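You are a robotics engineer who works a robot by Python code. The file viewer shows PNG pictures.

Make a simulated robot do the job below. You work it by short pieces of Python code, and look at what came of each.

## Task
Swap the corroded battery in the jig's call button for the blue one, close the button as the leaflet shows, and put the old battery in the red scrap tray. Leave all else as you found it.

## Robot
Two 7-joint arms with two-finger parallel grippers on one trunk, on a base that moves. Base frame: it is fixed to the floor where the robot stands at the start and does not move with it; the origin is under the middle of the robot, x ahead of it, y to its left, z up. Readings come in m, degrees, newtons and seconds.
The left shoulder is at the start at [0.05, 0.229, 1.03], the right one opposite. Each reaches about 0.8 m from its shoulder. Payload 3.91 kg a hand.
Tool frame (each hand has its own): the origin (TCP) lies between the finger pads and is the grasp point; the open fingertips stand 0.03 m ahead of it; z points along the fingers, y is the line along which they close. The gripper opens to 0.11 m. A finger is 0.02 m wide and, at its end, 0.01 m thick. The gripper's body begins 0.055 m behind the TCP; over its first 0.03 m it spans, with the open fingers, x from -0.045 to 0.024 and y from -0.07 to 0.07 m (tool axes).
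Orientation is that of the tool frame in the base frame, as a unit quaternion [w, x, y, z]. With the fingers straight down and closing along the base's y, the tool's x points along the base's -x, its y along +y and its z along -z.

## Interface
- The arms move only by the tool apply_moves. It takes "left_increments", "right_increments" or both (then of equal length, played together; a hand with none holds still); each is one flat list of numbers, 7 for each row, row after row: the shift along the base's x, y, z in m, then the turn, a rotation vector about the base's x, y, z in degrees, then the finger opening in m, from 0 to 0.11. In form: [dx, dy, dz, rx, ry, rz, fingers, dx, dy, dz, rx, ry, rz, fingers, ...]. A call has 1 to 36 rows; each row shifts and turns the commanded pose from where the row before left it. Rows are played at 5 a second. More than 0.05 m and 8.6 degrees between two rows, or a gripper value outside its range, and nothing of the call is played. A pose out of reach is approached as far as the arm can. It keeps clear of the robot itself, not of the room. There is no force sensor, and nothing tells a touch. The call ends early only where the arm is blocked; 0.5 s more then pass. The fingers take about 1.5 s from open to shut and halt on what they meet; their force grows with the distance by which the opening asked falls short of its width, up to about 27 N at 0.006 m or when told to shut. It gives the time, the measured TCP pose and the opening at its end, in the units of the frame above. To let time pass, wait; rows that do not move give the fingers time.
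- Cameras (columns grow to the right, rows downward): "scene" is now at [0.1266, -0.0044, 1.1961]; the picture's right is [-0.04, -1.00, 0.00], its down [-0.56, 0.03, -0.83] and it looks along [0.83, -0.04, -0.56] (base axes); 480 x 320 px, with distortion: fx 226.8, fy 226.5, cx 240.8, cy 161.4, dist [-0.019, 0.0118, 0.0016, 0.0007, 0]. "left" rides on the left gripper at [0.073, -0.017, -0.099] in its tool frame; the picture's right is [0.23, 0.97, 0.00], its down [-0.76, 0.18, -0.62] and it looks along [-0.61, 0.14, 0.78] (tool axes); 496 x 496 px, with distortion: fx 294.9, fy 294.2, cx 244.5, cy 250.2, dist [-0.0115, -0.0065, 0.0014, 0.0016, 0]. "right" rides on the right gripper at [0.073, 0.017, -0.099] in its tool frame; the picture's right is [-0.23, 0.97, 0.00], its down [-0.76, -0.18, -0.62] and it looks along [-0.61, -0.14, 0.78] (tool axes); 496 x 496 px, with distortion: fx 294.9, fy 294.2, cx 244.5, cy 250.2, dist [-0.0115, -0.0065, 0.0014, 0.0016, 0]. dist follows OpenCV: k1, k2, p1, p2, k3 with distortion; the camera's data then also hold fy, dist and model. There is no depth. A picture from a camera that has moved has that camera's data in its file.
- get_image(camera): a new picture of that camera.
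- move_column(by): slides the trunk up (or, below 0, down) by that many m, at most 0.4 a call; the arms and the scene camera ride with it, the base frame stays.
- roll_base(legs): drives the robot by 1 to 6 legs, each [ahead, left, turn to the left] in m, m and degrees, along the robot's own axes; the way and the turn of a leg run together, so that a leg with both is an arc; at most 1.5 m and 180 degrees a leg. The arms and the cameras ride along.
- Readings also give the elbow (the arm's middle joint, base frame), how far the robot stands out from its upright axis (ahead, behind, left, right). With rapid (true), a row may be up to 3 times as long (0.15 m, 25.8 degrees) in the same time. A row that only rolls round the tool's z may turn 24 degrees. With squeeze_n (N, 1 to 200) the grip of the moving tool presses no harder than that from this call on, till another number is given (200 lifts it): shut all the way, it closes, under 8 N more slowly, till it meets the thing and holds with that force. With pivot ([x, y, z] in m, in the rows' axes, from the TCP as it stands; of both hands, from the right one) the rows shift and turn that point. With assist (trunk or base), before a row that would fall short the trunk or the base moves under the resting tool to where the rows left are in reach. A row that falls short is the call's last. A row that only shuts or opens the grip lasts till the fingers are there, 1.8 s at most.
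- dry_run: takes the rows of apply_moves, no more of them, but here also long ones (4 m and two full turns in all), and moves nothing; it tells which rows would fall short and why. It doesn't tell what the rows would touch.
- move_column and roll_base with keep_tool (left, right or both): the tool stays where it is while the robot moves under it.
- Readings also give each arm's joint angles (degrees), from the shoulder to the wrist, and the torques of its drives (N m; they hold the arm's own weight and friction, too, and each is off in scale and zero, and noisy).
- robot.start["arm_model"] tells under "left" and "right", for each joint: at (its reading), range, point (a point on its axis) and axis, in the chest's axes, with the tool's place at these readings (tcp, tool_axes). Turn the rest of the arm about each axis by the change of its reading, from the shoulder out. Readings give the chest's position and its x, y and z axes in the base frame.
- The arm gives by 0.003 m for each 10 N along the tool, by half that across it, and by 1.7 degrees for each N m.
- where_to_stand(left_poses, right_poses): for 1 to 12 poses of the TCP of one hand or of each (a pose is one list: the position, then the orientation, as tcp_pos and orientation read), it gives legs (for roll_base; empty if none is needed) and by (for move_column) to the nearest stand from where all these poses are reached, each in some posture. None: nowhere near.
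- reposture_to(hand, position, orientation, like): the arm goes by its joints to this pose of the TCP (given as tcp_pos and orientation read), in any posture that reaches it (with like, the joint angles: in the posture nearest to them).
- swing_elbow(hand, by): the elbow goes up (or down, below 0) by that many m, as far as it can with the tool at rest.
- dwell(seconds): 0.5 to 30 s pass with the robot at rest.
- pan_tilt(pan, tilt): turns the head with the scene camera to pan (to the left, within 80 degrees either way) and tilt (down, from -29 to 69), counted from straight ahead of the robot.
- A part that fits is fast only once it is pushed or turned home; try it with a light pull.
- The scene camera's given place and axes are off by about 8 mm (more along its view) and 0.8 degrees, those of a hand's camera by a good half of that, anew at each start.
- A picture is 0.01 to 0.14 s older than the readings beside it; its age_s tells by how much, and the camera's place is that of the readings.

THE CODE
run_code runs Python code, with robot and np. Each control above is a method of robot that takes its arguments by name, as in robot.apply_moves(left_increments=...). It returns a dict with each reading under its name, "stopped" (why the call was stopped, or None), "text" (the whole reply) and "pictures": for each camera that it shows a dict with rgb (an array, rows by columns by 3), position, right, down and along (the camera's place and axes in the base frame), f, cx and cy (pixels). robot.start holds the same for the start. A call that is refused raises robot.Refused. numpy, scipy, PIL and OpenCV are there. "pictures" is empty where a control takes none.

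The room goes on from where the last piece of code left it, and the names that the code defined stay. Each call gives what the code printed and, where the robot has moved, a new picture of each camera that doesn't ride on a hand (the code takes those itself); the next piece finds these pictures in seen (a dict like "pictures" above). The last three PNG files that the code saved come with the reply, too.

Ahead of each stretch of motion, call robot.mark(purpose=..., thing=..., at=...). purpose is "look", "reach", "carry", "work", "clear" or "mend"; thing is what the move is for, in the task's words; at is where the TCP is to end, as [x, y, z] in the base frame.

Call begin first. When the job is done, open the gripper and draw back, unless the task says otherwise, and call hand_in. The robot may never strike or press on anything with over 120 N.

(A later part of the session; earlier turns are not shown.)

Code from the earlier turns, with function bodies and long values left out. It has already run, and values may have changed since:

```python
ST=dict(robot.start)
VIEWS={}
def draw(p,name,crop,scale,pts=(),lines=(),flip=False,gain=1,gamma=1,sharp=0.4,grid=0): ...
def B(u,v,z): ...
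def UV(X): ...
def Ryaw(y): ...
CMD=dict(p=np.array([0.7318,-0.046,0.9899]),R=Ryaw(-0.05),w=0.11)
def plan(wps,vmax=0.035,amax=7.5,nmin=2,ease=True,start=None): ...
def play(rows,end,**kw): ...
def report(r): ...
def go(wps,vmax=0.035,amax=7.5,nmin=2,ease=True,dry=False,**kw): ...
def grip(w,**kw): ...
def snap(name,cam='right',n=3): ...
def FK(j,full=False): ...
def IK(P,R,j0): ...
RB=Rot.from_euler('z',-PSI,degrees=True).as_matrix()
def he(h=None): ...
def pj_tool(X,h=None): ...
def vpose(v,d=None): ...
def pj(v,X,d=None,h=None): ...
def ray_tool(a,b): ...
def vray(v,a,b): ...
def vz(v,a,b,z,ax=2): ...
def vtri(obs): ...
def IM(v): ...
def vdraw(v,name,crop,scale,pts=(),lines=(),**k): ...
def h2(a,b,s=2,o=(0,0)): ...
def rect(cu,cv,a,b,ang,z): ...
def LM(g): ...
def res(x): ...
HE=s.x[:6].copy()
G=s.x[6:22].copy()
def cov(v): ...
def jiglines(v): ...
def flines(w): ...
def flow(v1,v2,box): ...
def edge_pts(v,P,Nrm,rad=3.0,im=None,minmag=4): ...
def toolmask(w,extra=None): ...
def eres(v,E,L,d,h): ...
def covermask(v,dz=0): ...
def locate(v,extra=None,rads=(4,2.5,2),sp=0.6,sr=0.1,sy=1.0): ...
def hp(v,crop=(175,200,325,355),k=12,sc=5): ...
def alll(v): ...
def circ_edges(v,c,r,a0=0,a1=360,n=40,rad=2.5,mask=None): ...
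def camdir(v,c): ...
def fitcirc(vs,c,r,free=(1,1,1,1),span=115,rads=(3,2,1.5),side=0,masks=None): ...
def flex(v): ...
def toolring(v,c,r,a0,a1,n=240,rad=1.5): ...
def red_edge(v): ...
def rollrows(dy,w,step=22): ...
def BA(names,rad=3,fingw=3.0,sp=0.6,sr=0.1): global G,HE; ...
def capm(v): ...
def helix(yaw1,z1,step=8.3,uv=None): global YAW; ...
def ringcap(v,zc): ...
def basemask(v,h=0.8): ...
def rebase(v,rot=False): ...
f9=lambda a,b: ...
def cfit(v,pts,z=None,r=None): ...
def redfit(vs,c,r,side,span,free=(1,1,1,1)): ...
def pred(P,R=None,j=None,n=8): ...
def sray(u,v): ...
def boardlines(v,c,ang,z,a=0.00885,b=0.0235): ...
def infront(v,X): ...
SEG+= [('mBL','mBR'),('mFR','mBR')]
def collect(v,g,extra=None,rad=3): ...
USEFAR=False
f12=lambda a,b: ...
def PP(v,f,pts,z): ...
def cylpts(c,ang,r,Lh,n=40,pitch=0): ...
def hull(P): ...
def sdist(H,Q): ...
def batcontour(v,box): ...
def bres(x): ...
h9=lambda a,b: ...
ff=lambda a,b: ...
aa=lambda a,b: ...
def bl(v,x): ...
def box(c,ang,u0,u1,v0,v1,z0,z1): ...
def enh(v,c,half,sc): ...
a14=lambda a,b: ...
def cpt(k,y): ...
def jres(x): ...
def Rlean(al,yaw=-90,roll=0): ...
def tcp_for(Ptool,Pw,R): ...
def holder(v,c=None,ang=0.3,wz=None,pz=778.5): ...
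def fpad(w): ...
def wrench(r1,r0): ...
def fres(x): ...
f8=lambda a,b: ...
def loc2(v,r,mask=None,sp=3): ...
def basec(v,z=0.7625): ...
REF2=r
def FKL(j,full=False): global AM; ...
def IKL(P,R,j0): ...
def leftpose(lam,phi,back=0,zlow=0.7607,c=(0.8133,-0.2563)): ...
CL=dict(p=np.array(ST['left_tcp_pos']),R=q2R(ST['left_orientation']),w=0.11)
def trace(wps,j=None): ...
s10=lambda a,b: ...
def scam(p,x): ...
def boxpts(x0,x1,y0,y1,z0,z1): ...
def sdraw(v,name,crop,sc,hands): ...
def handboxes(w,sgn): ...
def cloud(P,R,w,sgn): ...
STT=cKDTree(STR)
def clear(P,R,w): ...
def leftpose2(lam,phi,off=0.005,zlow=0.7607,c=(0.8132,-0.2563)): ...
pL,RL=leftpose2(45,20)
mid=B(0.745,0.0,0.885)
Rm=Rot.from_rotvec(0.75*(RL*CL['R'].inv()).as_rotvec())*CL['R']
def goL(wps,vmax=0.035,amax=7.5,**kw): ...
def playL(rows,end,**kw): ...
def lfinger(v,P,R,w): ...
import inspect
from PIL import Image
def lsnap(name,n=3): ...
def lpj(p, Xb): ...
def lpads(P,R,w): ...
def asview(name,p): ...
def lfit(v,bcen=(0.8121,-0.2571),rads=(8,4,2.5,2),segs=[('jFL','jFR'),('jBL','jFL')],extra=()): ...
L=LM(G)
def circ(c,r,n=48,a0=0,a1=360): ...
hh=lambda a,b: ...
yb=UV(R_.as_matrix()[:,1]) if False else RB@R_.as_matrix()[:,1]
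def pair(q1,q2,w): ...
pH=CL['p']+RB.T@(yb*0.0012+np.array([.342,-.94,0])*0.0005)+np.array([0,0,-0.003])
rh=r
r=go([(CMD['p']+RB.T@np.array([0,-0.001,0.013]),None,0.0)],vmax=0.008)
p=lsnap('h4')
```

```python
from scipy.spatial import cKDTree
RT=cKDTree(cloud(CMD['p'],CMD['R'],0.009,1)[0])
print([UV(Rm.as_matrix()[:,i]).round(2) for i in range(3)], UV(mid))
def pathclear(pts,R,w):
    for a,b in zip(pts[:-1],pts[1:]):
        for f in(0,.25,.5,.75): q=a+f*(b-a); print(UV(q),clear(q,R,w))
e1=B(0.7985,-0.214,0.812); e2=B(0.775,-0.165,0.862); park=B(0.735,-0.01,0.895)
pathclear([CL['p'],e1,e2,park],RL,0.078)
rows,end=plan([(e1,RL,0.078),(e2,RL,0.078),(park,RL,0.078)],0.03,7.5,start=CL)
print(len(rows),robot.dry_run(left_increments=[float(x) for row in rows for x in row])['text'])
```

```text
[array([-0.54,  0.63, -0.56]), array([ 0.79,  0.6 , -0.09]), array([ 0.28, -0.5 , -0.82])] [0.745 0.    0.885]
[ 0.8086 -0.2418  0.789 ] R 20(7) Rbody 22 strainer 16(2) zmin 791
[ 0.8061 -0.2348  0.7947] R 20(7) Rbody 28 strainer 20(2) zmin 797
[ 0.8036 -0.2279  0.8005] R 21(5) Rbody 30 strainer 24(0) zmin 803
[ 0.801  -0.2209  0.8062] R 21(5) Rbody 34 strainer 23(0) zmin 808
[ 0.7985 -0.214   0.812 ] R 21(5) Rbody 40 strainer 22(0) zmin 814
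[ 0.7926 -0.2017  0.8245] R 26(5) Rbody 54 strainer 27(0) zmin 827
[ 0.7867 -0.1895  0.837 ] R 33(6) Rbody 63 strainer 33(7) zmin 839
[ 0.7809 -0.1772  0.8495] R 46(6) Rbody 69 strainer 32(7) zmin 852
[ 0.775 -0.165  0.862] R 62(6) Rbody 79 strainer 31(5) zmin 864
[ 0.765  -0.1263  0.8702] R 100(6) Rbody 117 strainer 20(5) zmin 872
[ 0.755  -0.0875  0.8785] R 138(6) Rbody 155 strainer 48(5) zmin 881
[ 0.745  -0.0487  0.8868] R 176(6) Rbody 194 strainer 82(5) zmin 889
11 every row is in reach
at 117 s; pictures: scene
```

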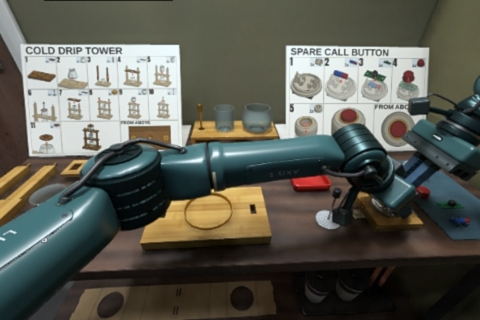

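```python
e1=B(0.799,-0.217,0.814); e2=B(0.7735,-0.175,0.878); park=B(0.735,0.0,0.90)
rows,end=plan([(e1,RL,0.078),(e2,RL,0.078),(park,RL,0.078)],0.032,7.5,start=dict(CL,w=0.078))
print(robot.dry_run(left_increments=[float(x) for row in rows for x in row])['text'])
robot.mark(purpose='clear',thing="call button's base",at=[float(x) for x in park])
r=playL([[0,0,0,0,0,0,0.078]]+rows,end)
print(UV(r['left_elbow']))
p=lsnap('h5'); Image.fromarray(p['rgb'].astype(np.uint8)).rotate(180).resize((992,992),Image.LANCZOS).save('l.png')
snap('h5'); vdraw('h5','r.png',(0,0,496,496),2)
go([(B(0.835,-0.245,0.855),None,None),(B(0.908,-0.143,0.85),None,None),(B(0.908,-0.143,0.781),None,None)],dry=True)
go([(B(0.835,-0.245,0.855),None,None),(B(0.913,-0.135,0.85),None,None),(B(0.913,-0.135,0.781),None,None)],dry=True)
```

```text
every row is in reach
LEFT stop None cmd [0.735 0.    0.9  ] err [-0.2  1.8  0. ] [-0.2  -0.33  0.1 ] w 0.0776 [93.4, 26.2, -72.5, 122.6, -99.2, 64.5, -149.0] [10.56, -0.54, 6.12, -1.6, -0.14, -0.49, -0.18] [0.3576, 0.135, 0.9338]
t 120.7 stop None cmd [ 0.8127 -0.265   0.828 ] err mm [0.2 0.2 0.6] deg [-0.12  0.27 -0.05] w 0.0091
   j [-42.0, 114.2, 40.6, 96.7, -48.9, 75.9, -72.7] tq [10.56, 6.57, 5.89, -1.87, 0.32, -0.1, 0.05] elbow [ 0.53  -0.439  1.026]
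[0.7105 0.4205 0.954 ]
8 every row is in reach
8 every row is in reach
at 121 s; pictures: scene, l.png, r.png
```

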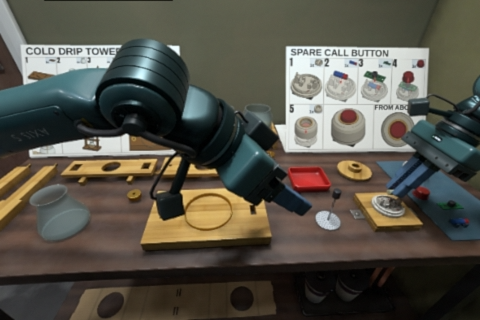

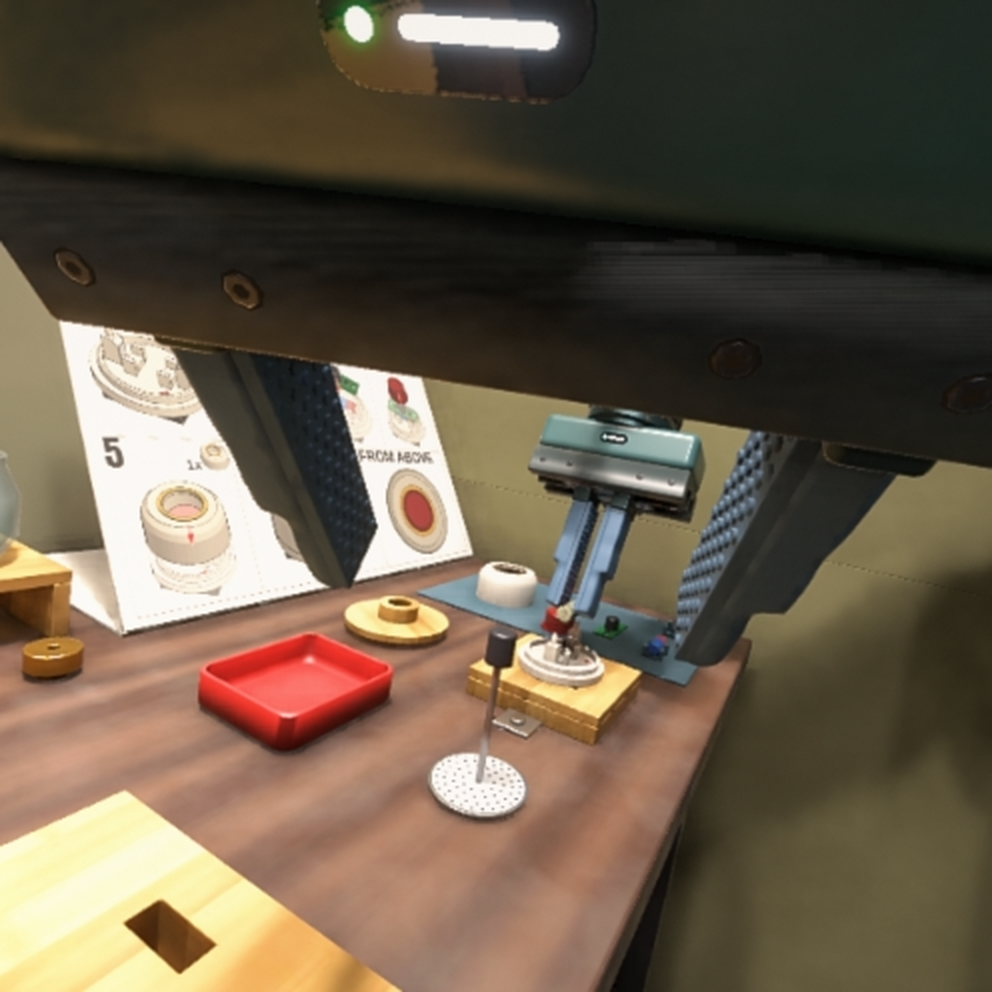

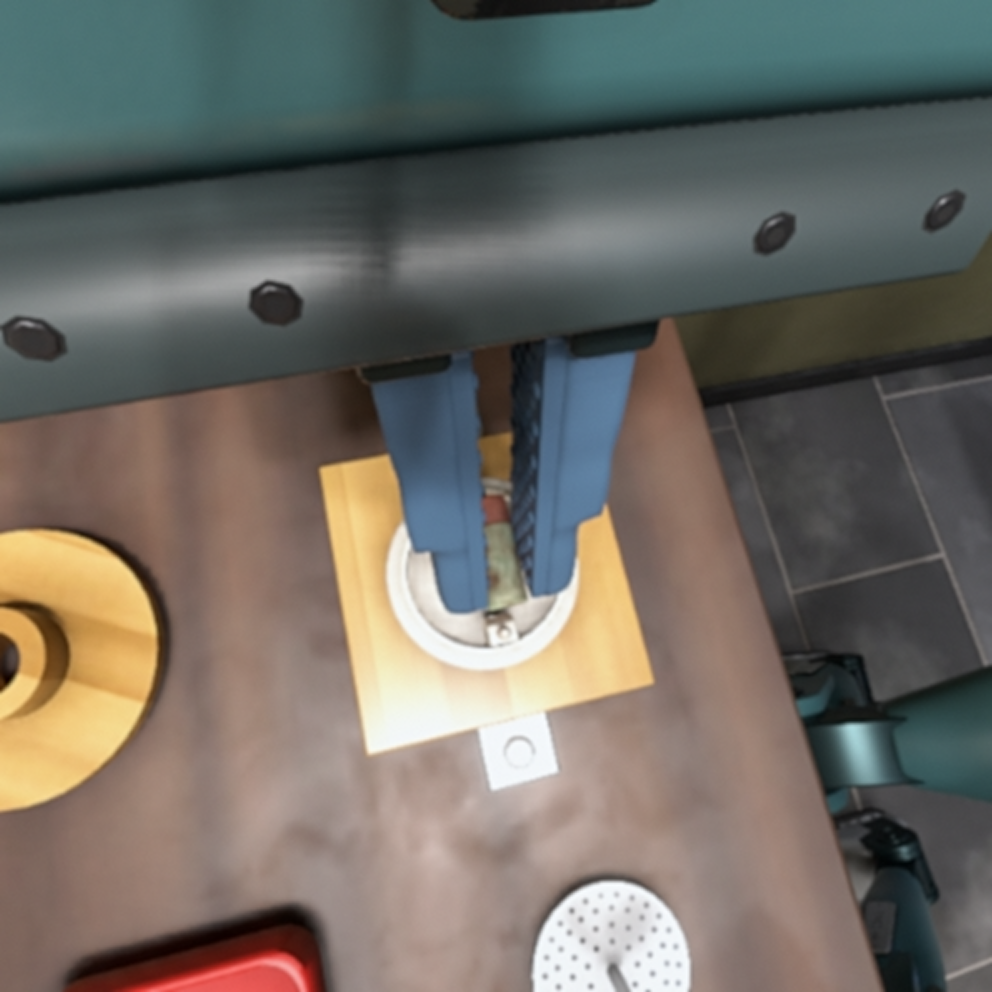

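```python
robot.mark(purpose='carry',thing='corroded battery (to the red scrap tray)',at=[float(x) for x in B(0.911,-0.137,0.782)])
r=go([(B(0.835,-0.25,0.84),None,None),(B(0.90,-0.16,0.832),None,None),(B(0.911,-0.137,0.805),None,None)],vmax=0.028)
REF3=r
snap('t1'); vdraw('t1','r.png',(0,0,496,496),2,lines=[pj('t1',np.array([[.877,-.085,.76],[.95,-.085,.76],[.95,-.167,.76],[.877,-.167,.76],[.877,-.085,.76]]))])
p=lsnap('t1'); draw(dict(rgb=p['rgb'][::-1,::-1]),'l.png',(60,230,300,420),5)
```

```text
t 123.2 stop None cmd [ 0.911 -0.137  0.805] err mm [ 1.3 -0.   0.1] deg [-0.12  0.27 -0.05] w 0.0091
   j [-59.3, 141.6, 47.5, 80.1, -37.4, 64.2, -70.5] tq [15.18, 1.67, 5.31, -3.33, 0.35, -0.06, -0.03] elbow [ 0.647 -0.341  1.048]
at 123 s; pictures: scene, r.png, l.png
```

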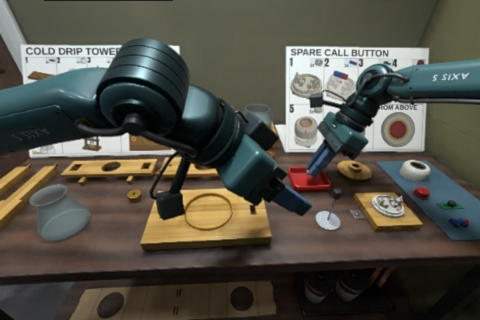

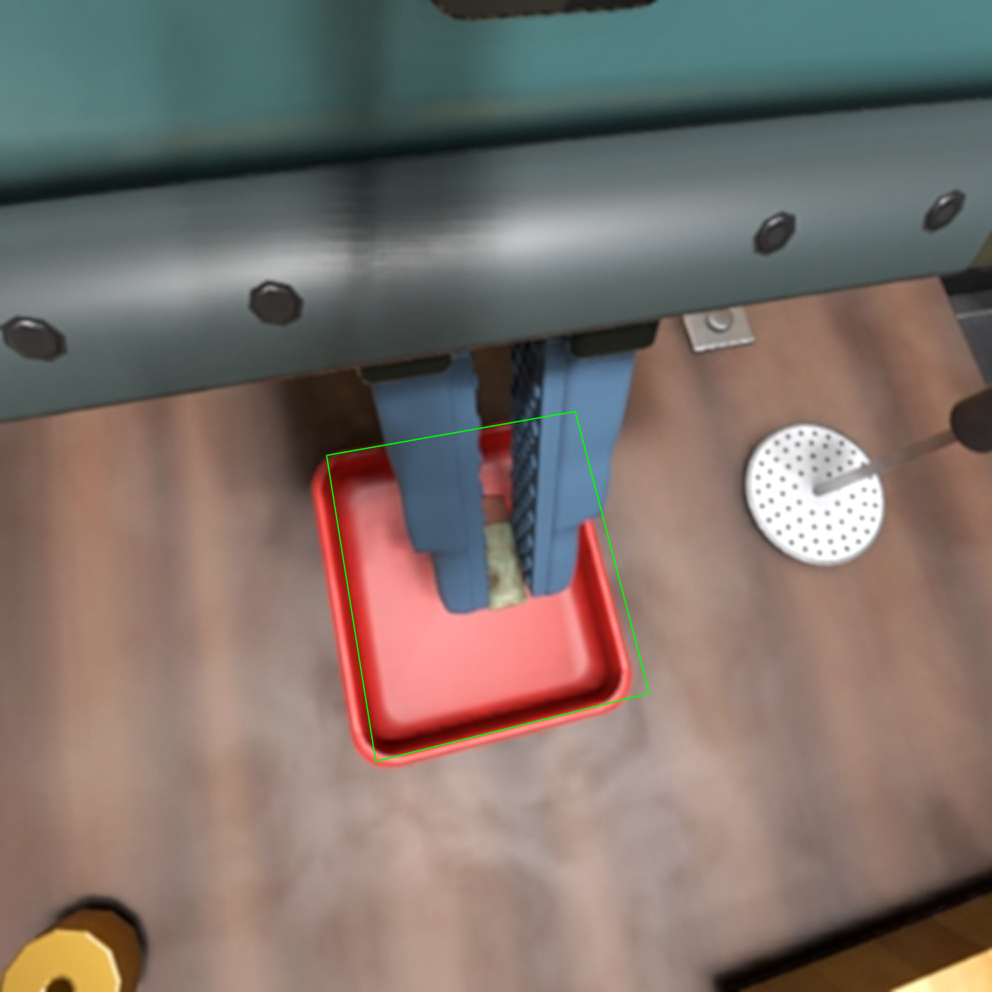

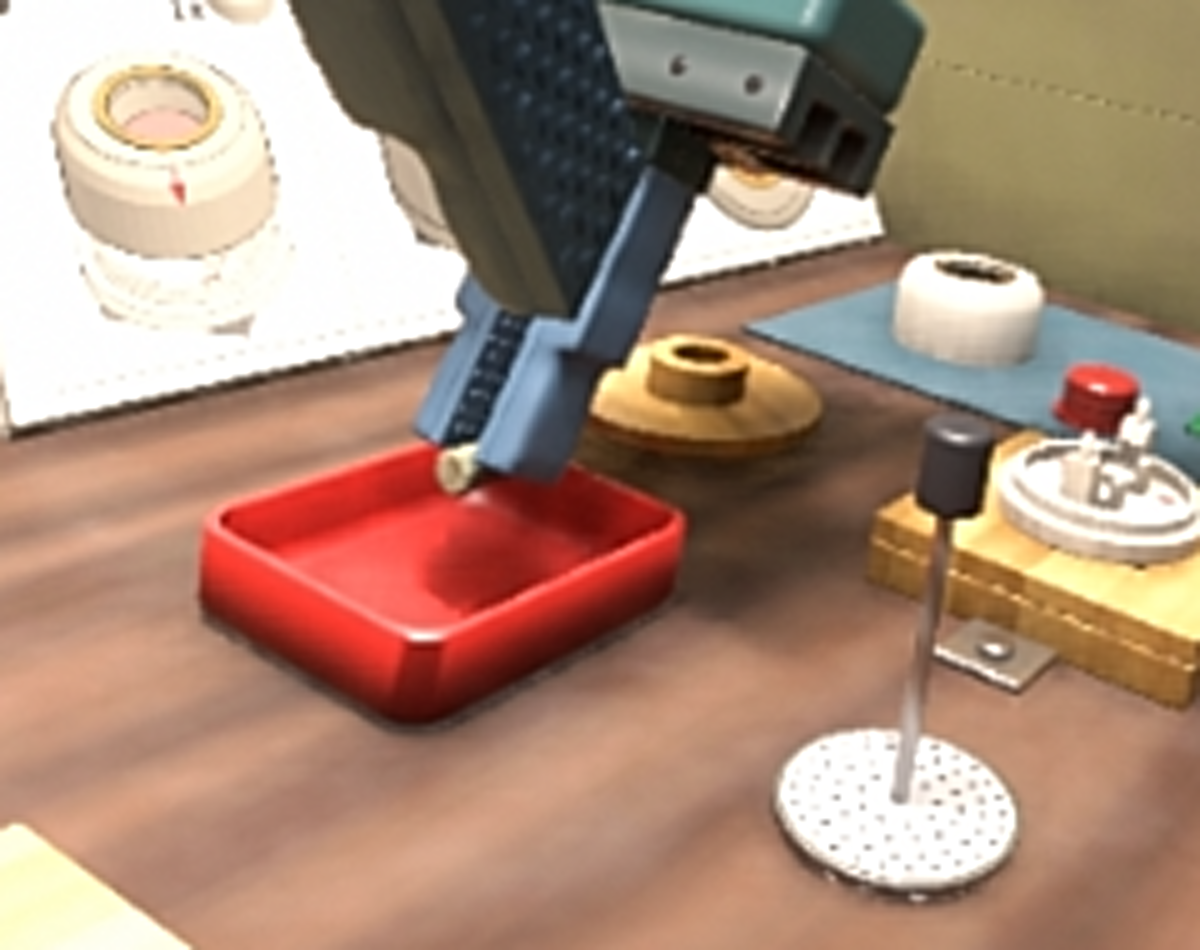

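```python
wp=[(B(0.9145,-0.135,0.795),None,None),(B(0.9145,-0.135,0.7815),None,None)]
go(wp,vmax=0.008,dry=True)
r=go(wp,vmax=0.008)
print(wrench(r,REF3))
snap('t2'); vdraw('t2','r.png',(100,150,400,450),3)
```

```text
5 every row is in reach
t 124.5 stop None cmd [ 0.9145 -0.135   0.7815] err mm [0.8 1.6 0.3] deg [-0.12  0.27 -0.05] w 0.0091
   j [-61.9, 142.2, 47.1, 79.8, -37.7, 61.6, -71.4] tq [14.97, 2.2, 5.54, -3.22, 0.42, -0.1, -0.01] elbow [ 0.657 -0.336  1.039]
(array([-0.3, -1. ,  0.3]), array([ 0.06, -0.04,  0.  ]))
at 125 s; pictures: scene, r.png
```

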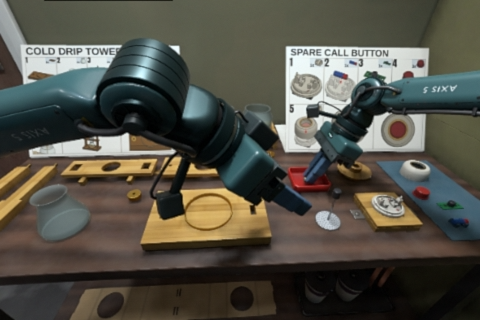

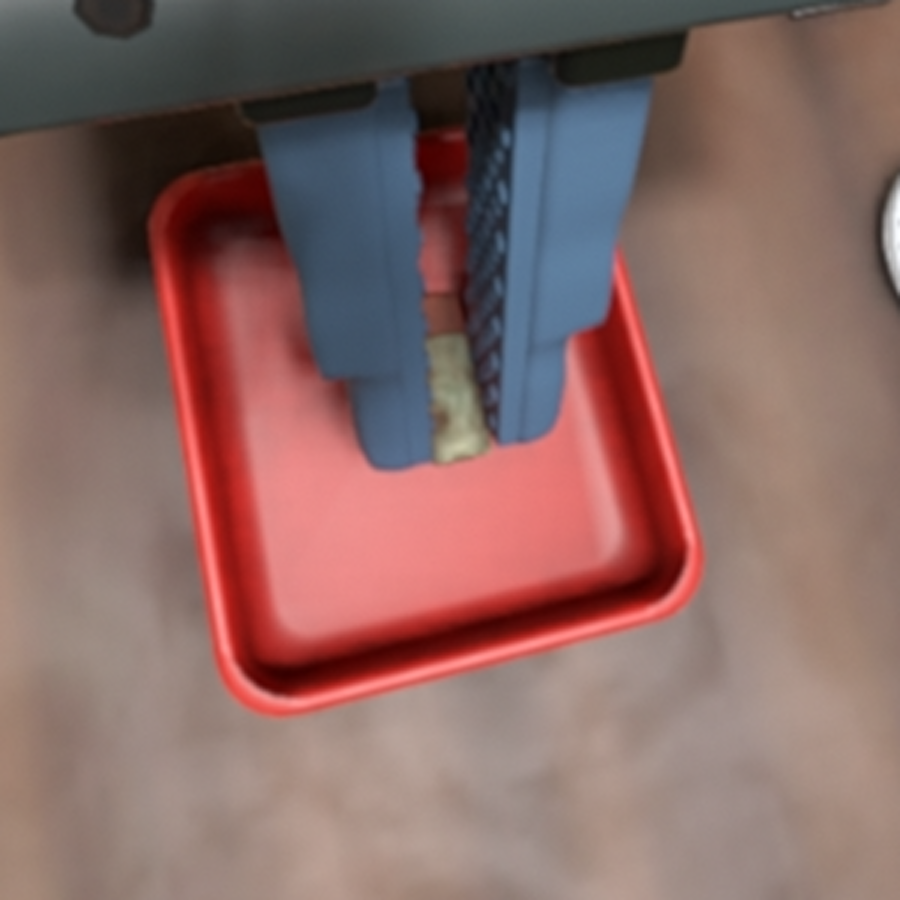

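```python
RB3=Rlean(-25,-89.4)
CF=np.array([0.01,0,0.03])
CR=np.array([0.7784,-0.3863,0.7495])
pG=tcp_for(CF,(CR[0]-0.0004,CR[1]+0.0036,CR[2]+0.001),RB3); print(UV(pG))
pA=pG+np.array([0,0,0.016])
wp=[(B(0.911,-0.14,0.825),Rlean(21),0.02),(B(0.86,-0.25,0.84),Rlean(-3),0.02),(B(0.79,-0.36,0.825),RB3,0.02),(pA,RB3,0.02)]
j=np.array(ST['right_joint angles'])
for p_,R_,w_ in wp+[(pG,RB3,0)]:
    j,e,el=pred(UV(p_),R_,j); print(j,e,el)
pI=tcp_for(CF,(0.8124,-0.2568+0.0036,0.7718),RB3); print(UV(pI),pred(UV(pI),RB3,j))
C_,ids=cloud(pI,RB3,0.01,1); d2=STT.query(C_)[0]-0.009; print('strainer',d2.min(),ids[d2.argmin()])
go(wp+[(pG,RB3,0.02),(pA+[0,0,.03],RB3,0.02),(pI+[0,0,.03],RB3,0.02),(pI,RB3,0.02)],dry=True)
```

```text
[ 0.778  -0.3791  0.7819]
[-56. 143.  46.  80. -39.  66. -68.] 0.0 [ 0.646 -0.334  1.067]
[-56. 128.  60.  92. -73.  89. -56.] 0.0 [ 0.602 -0.393  1.039]
[-45. 114.  47. 109. -95.  99. -56.] 0.0 [ 0.534 -0.437  1.022]
[-46. 109.  45. 111. -99.  97. -57.] 0.0 [ 0.518 -0.448  1.004]
[ -48.  109.   44.  111. -101.   95.  -56.] 0.0 [ 0.52  -0.448  1.   ]
[ 0.8124 -0.2496  0.8032] (array([-55., 132.,  53., 109., -87.,  94., -39.]), np.float64(0.0), array([ 0.611, -0.38 ,  1.05 ]))
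strainer 0.03130655489755815 3
17 every row is in reach
at 125 s; pictures: scene
```

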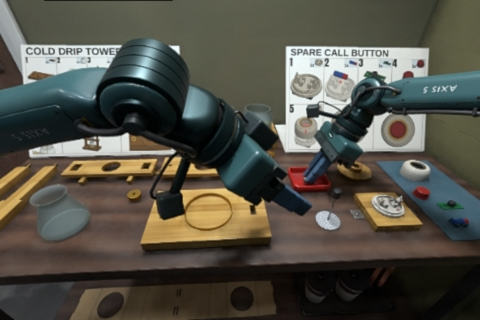

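```python
robot.mark(purpose='clear',thing='corroded battery',at=[float(x) for x in B(0.911,-0.14,0.82)])
r=grip(0.02)
snap('t3')
robot.mark(purpose='reach',thing='blue battery',at=[float(x) for x in pG])
r=go([(B(0.912,-0.14,0.82),Rlean(23),0.02),(B(0.895,-0.175,0.835),Rlean(16),0.02),(B(0.845,-0.262,0.83),Rlean(0),0.02)],vmax=0.032)
snap('t4')
vdraw('t3','t3.png',(100,150,400,450),3)
vdraw('t4','r.png',(0,100,496,496),3)
p=lsnap('t4'); draw(dict(rgb=p['rgb'][::-1,::-1]),'l.png',(80,250,360,420),5)
```

```text
t 125.3 stop None cmd [ 0.9145 -0.135   0.7815] err mm [0.7 1.8 0.4] deg [-0.07 -0.01  0.05] w 0.02
   j [-61.7, 142.1, 47.0, 80.1, -37.9, 61.3, -71.3] tq [15.13, 2.01, 5.3, -2.91, 0.34, -0.21, 0.03] elbow [ 0.654 -0.339  1.041]
t 127.7 stop None cmd [ 0.845 -0.262  0.83 ] err mm [ 1.2 -0.6  0.1] deg [ 0.16 -0.01 -0.22] w 0.02
   j [-39.0, 133.4, 32.5, 95.1, -57.7, 74.1, -63.3] tq [11.44, 5.15, 5.24, -3.02, 0.05, -0.05, 0.05] elbow [ 0.577 -0.378  1.097]
at 128 s; pictures: scene, t3.png, r.png, l.png
```

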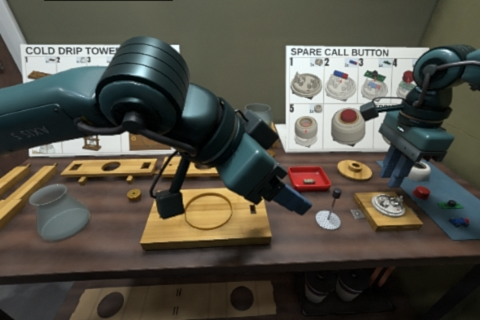

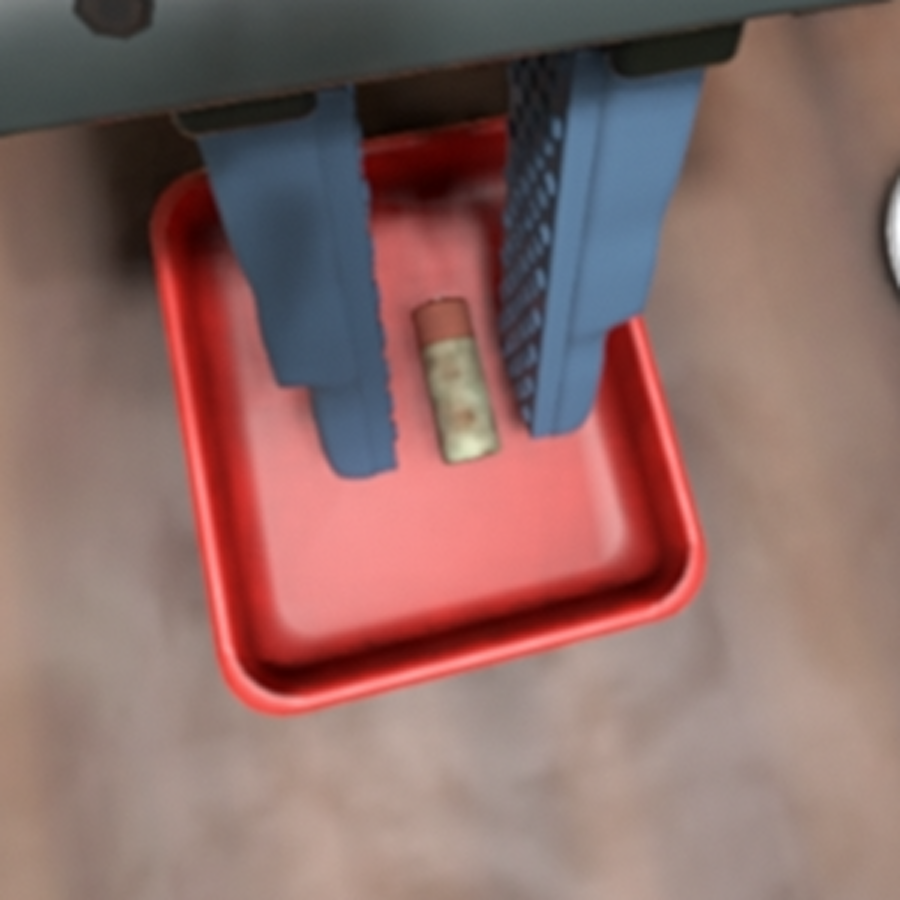

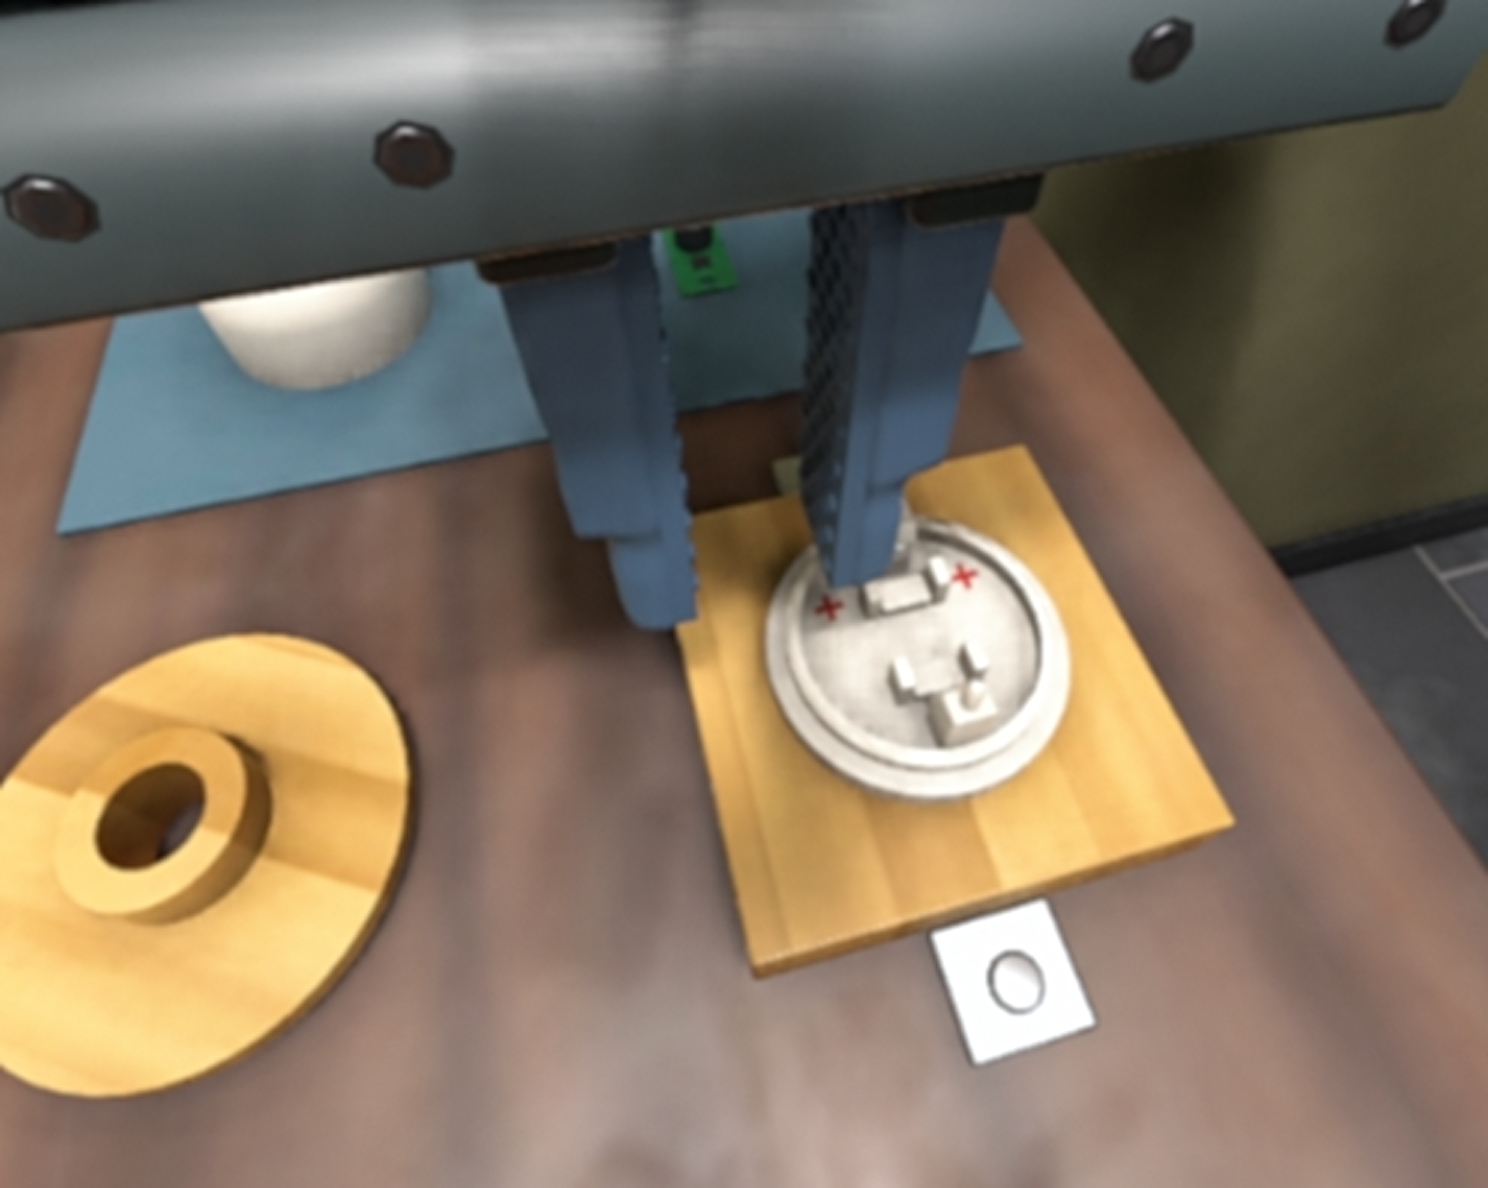

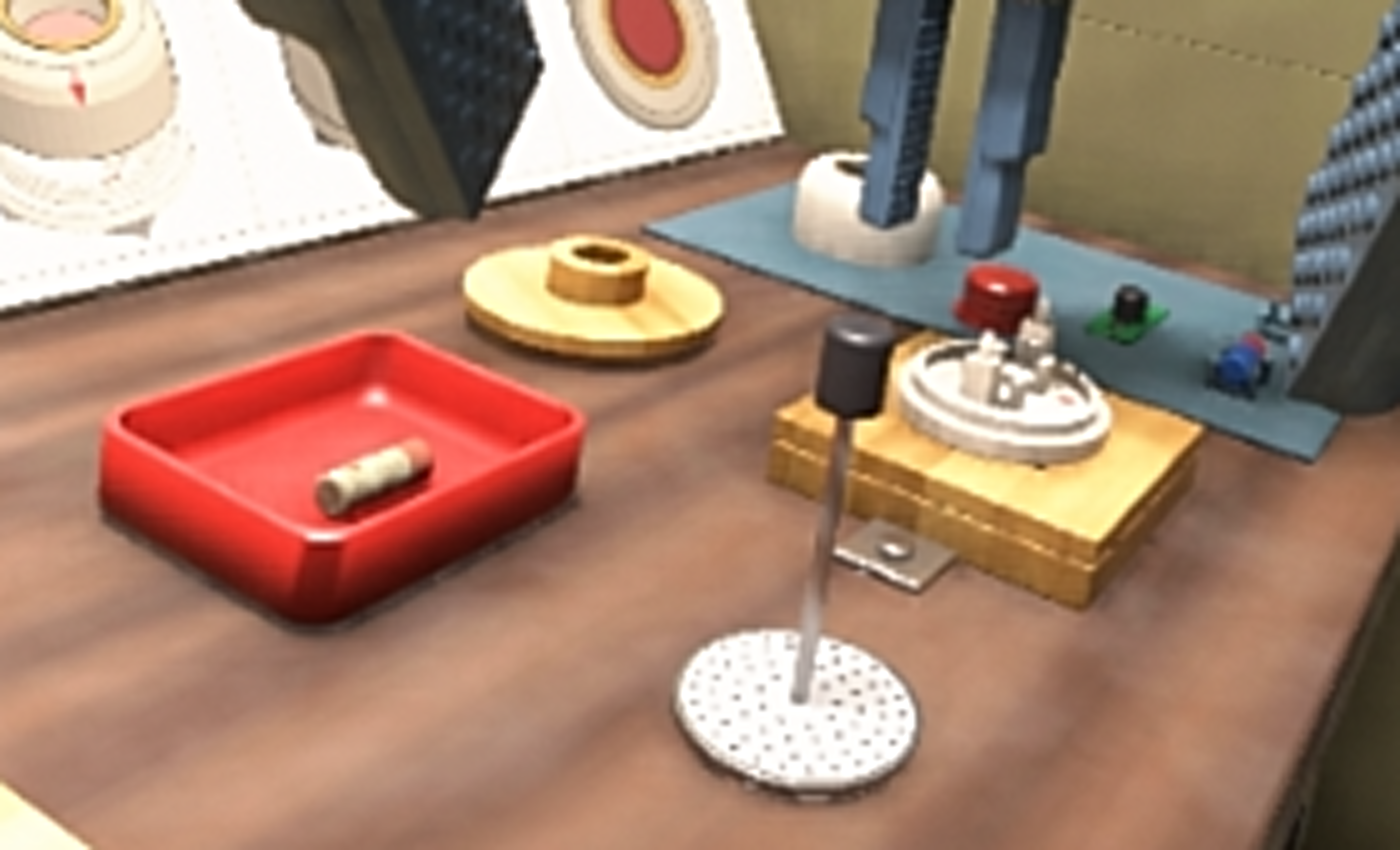

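```python
loc2('t4',r)
x=basec('t4')
HC=np.array([x[0],x[1]])
b1=vdraw('t4',None,(255,250,360,375),8,gamma=1.8)
b2=vdraw('t4',None,(255,250,360,375),8,gamma=1.8,lines=holder('t4',c=np.array([x[0],x[1]])*1000)+[pj('t4',circ(x[:3],x[3]))])
Image.fromarray(np.hstack([b1,b2])).save('r.png')
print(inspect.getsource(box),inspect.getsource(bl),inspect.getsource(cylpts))
```

```text
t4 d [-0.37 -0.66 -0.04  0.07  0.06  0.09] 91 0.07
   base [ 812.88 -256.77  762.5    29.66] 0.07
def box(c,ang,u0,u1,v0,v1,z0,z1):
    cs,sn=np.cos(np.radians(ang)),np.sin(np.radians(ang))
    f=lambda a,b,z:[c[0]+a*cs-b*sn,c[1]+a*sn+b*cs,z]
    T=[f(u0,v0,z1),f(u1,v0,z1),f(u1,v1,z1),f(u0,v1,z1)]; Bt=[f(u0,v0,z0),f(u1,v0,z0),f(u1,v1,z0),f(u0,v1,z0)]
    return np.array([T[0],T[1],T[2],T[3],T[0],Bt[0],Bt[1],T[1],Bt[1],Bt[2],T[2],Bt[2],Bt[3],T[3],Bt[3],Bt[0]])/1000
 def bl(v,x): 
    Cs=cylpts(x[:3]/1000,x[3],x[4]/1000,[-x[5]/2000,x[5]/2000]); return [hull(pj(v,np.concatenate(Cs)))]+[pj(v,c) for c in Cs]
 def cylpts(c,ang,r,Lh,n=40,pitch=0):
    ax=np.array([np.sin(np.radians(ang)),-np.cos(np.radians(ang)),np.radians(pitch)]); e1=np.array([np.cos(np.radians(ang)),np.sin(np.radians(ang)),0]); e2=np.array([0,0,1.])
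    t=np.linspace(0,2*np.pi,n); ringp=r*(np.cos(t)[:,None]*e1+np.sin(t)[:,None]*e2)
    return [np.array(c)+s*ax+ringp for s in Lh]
at 128 s; pictures: r.png
```

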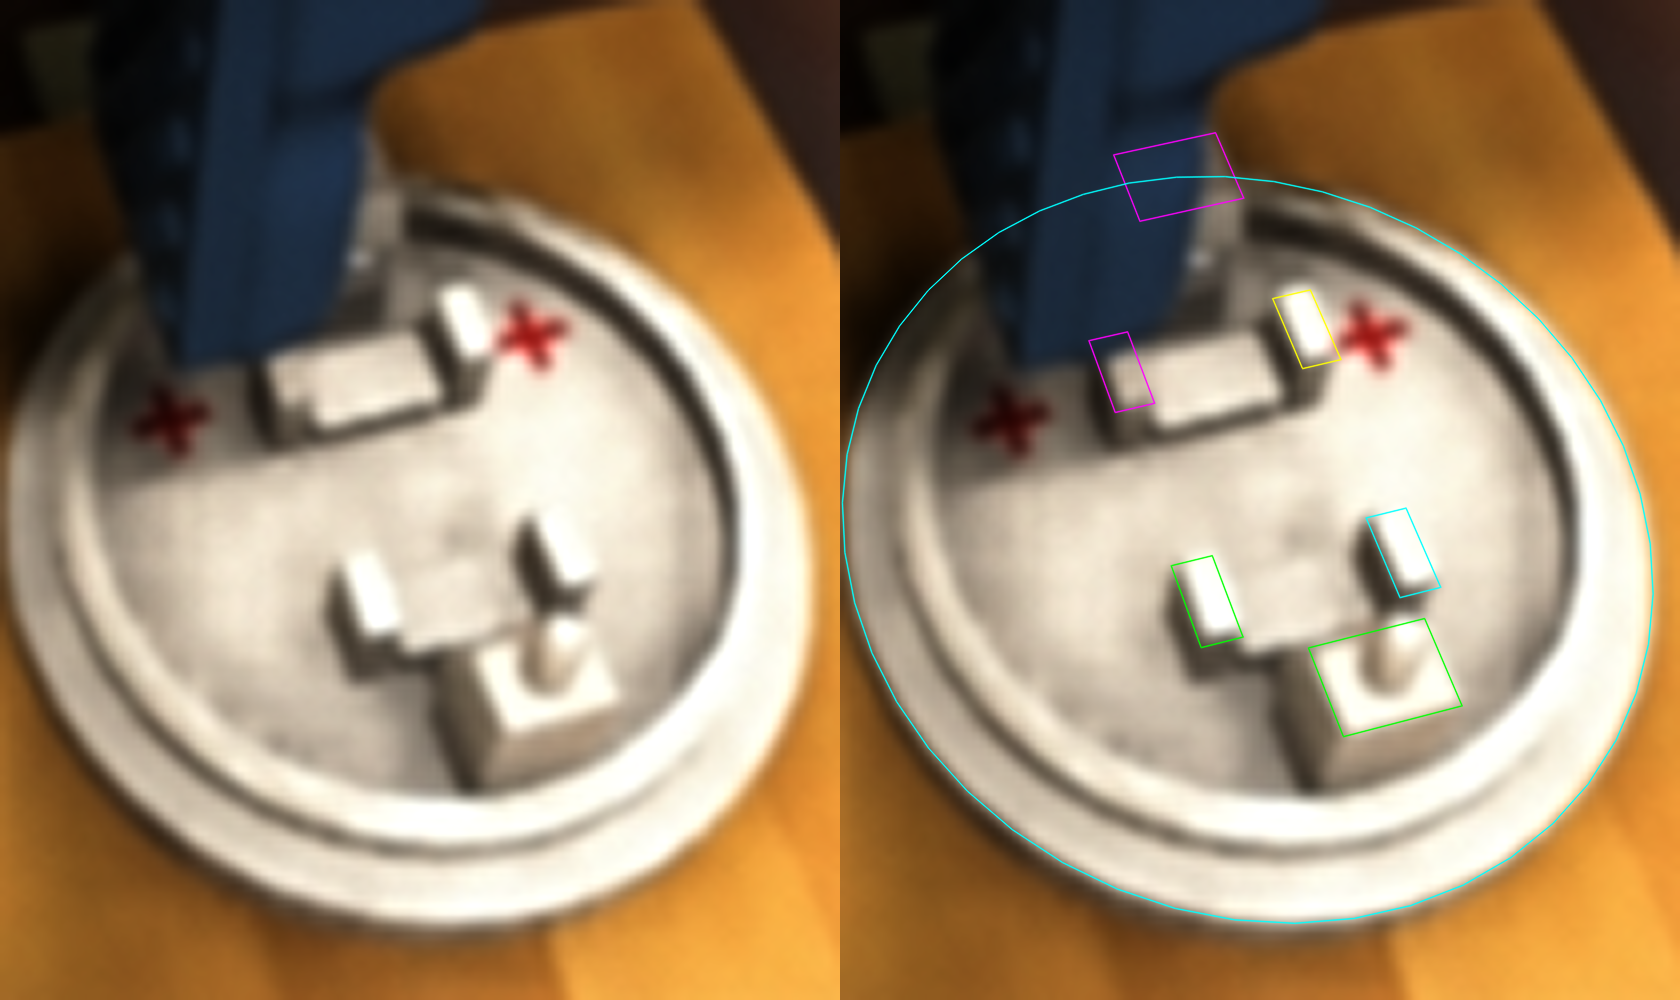

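```python
HC=np.array([0.8129,-0.2568])
pA=pG+np.array([0,0,0.012])
r=go([(B(0.787,-0.362,0.82),Rlean(-22,-89.4),0.02),(pA+[0,0,0.008],RB3,0.02),(pA,RB3,0.02)],vmax=0.026)
REF4=r
snap('m1'); 
vdraw('m1','r.png',(0,100,496,496),3,lines=[pj('m1',np.array([L[k] for k in('mFL','mFR','mBR','mBL','mFL')]))]+holder('m1',c=CR[:2]*1000,ang=0.6,wz=749.5)[:4])
```

```text
t 129.5 stop None cmd [ 0.778  -0.3791  0.7939] err mm [-1.   0.5  0.3] deg [-0.19 -0.17 -0.04] w 0.02
   j [-26.0, 126.6, 12.4, 111.3, -86.4, 76.3, -55.0] tq [9.11, 6.69, 4.52, -2.74, -0.27, 0.18, 0.04] elbow [ 0.526 -0.408  1.093]
at 130 s; pictures: scene, r.png
```

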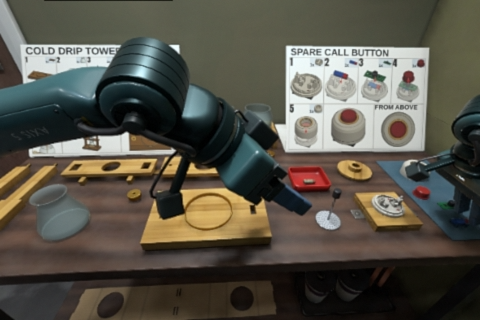

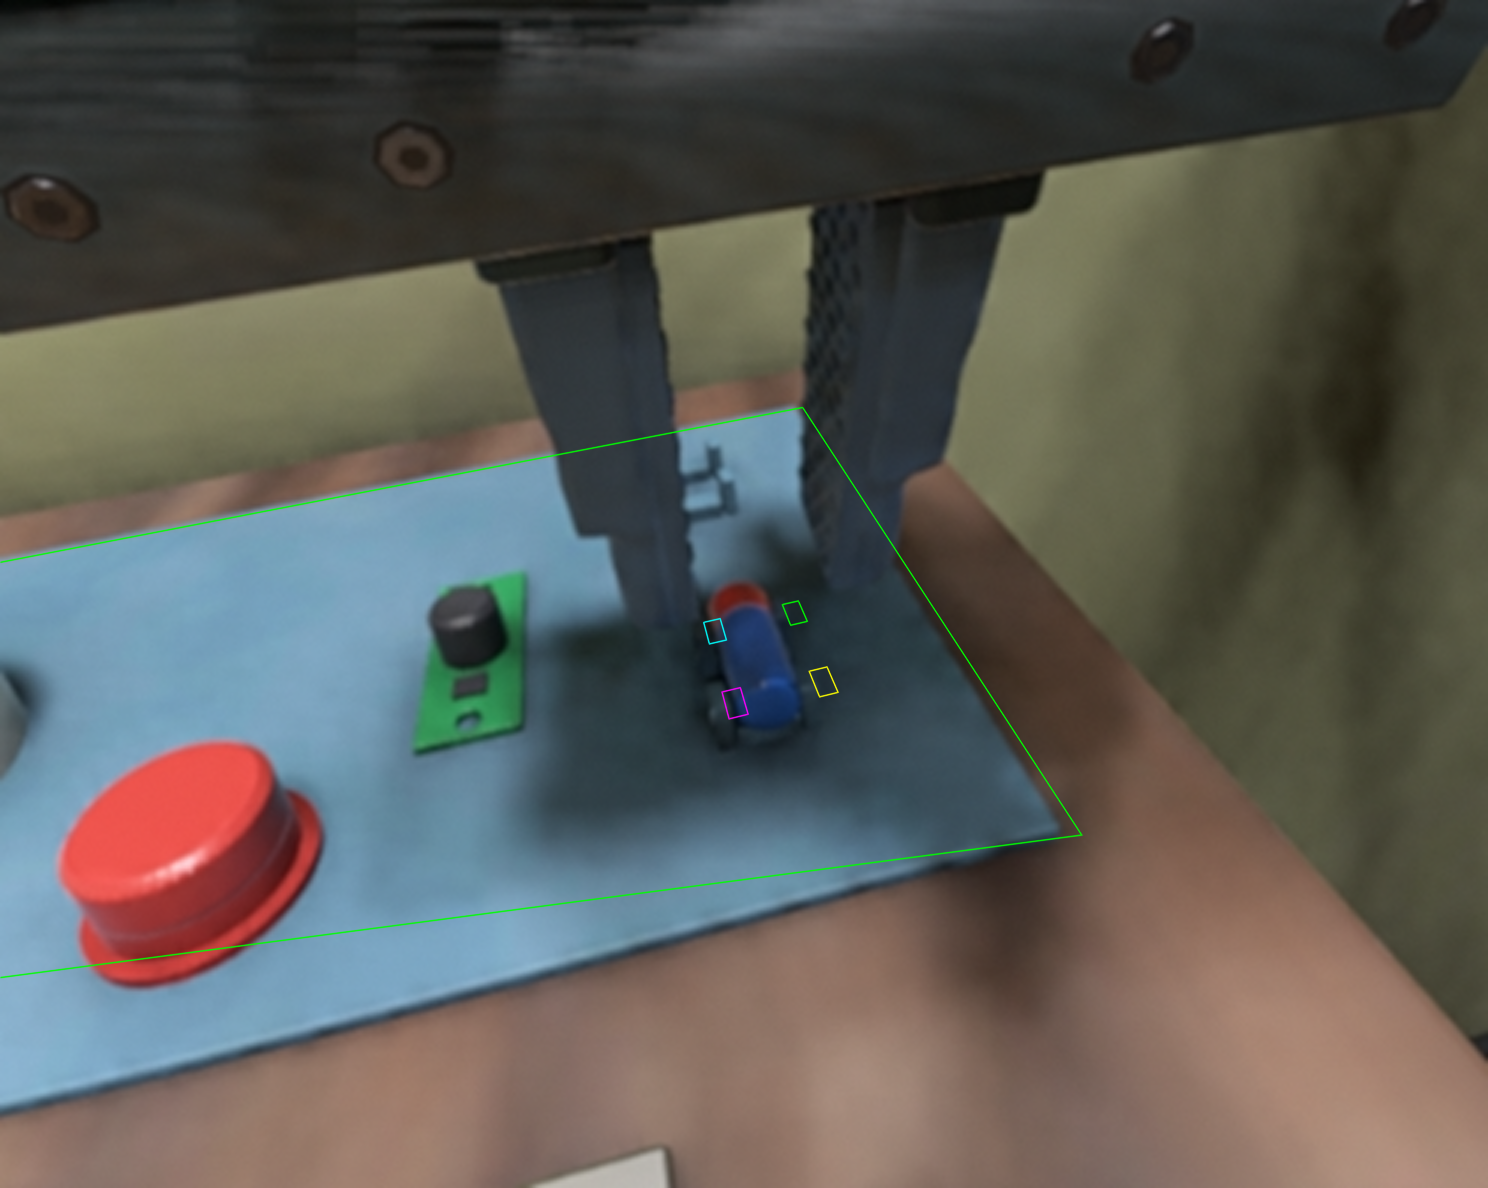

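```python
print(SEG,USEFAR,HE)
VIEWS['m1']['d']=np.array([-2.,0,0,0,0,0.1])
locate('m1',[],rads=(6,4,3,2),sp=3,sr=0.12)
E=collect('m1',G,[],2); print([(a,b,len(f)) for a,b,f,Q,N in E])
def seg(v,a,b,n=30):
    X=L[a]+np.linspace(0,1,n)[:,None]*(L[b]-L[a]); P=pj(v,X); return P[(np.abs(P-250).max(1)<300)&infront(v,X)]
BB=np.array([778.1,-385.7,750.0,0.6,5.2,28.])
b1=vdraw('m1',None,(195,255,305,375),8,gamma=0.55)
b2=vdraw('m1',None,(195,255,305,375),8,gamma=0.55,lines=holder('m1',c=CR[:2]*1000,ang=0.6,wz=749.5)[:4]+bl('m1',BB)+fpad(0.02))
Image.fromarray(np.hstack([b1,b2])).save('r.png')
vdraw('m1','r2.png',(0,100,496,496),3,lines=[seg('m1',*s_) for s_ in [('mFL','mFR'),('mFL','mBL'),('mFR','mBR')]],gamma=0.7)
```

```text
[('jFL', 'jFR'), ('jFR', 'jBR'), ('jBR', 'jBL'), ('jBL', 'jFL'), ('mFL', 'mBL'), ('mFL', 'mFR'), ('tF', 'tB'), ('tF', 'tF2'), ('tB', 'tB2'), ('mBL', 'mBR'), ('mFR', 'mBR')] False [ 0.6755 -1.2906  4.6956 -0.6871 -0.3362  0.4924]
m1 d [-2.14  1.53 -0.14 -0.    0.01  0.06] 19 0.08
[('mFL', 'mBL', 11), ('mFL', 'mFR', 8)]
at 130 s; pictures: r.png, r2.png
```

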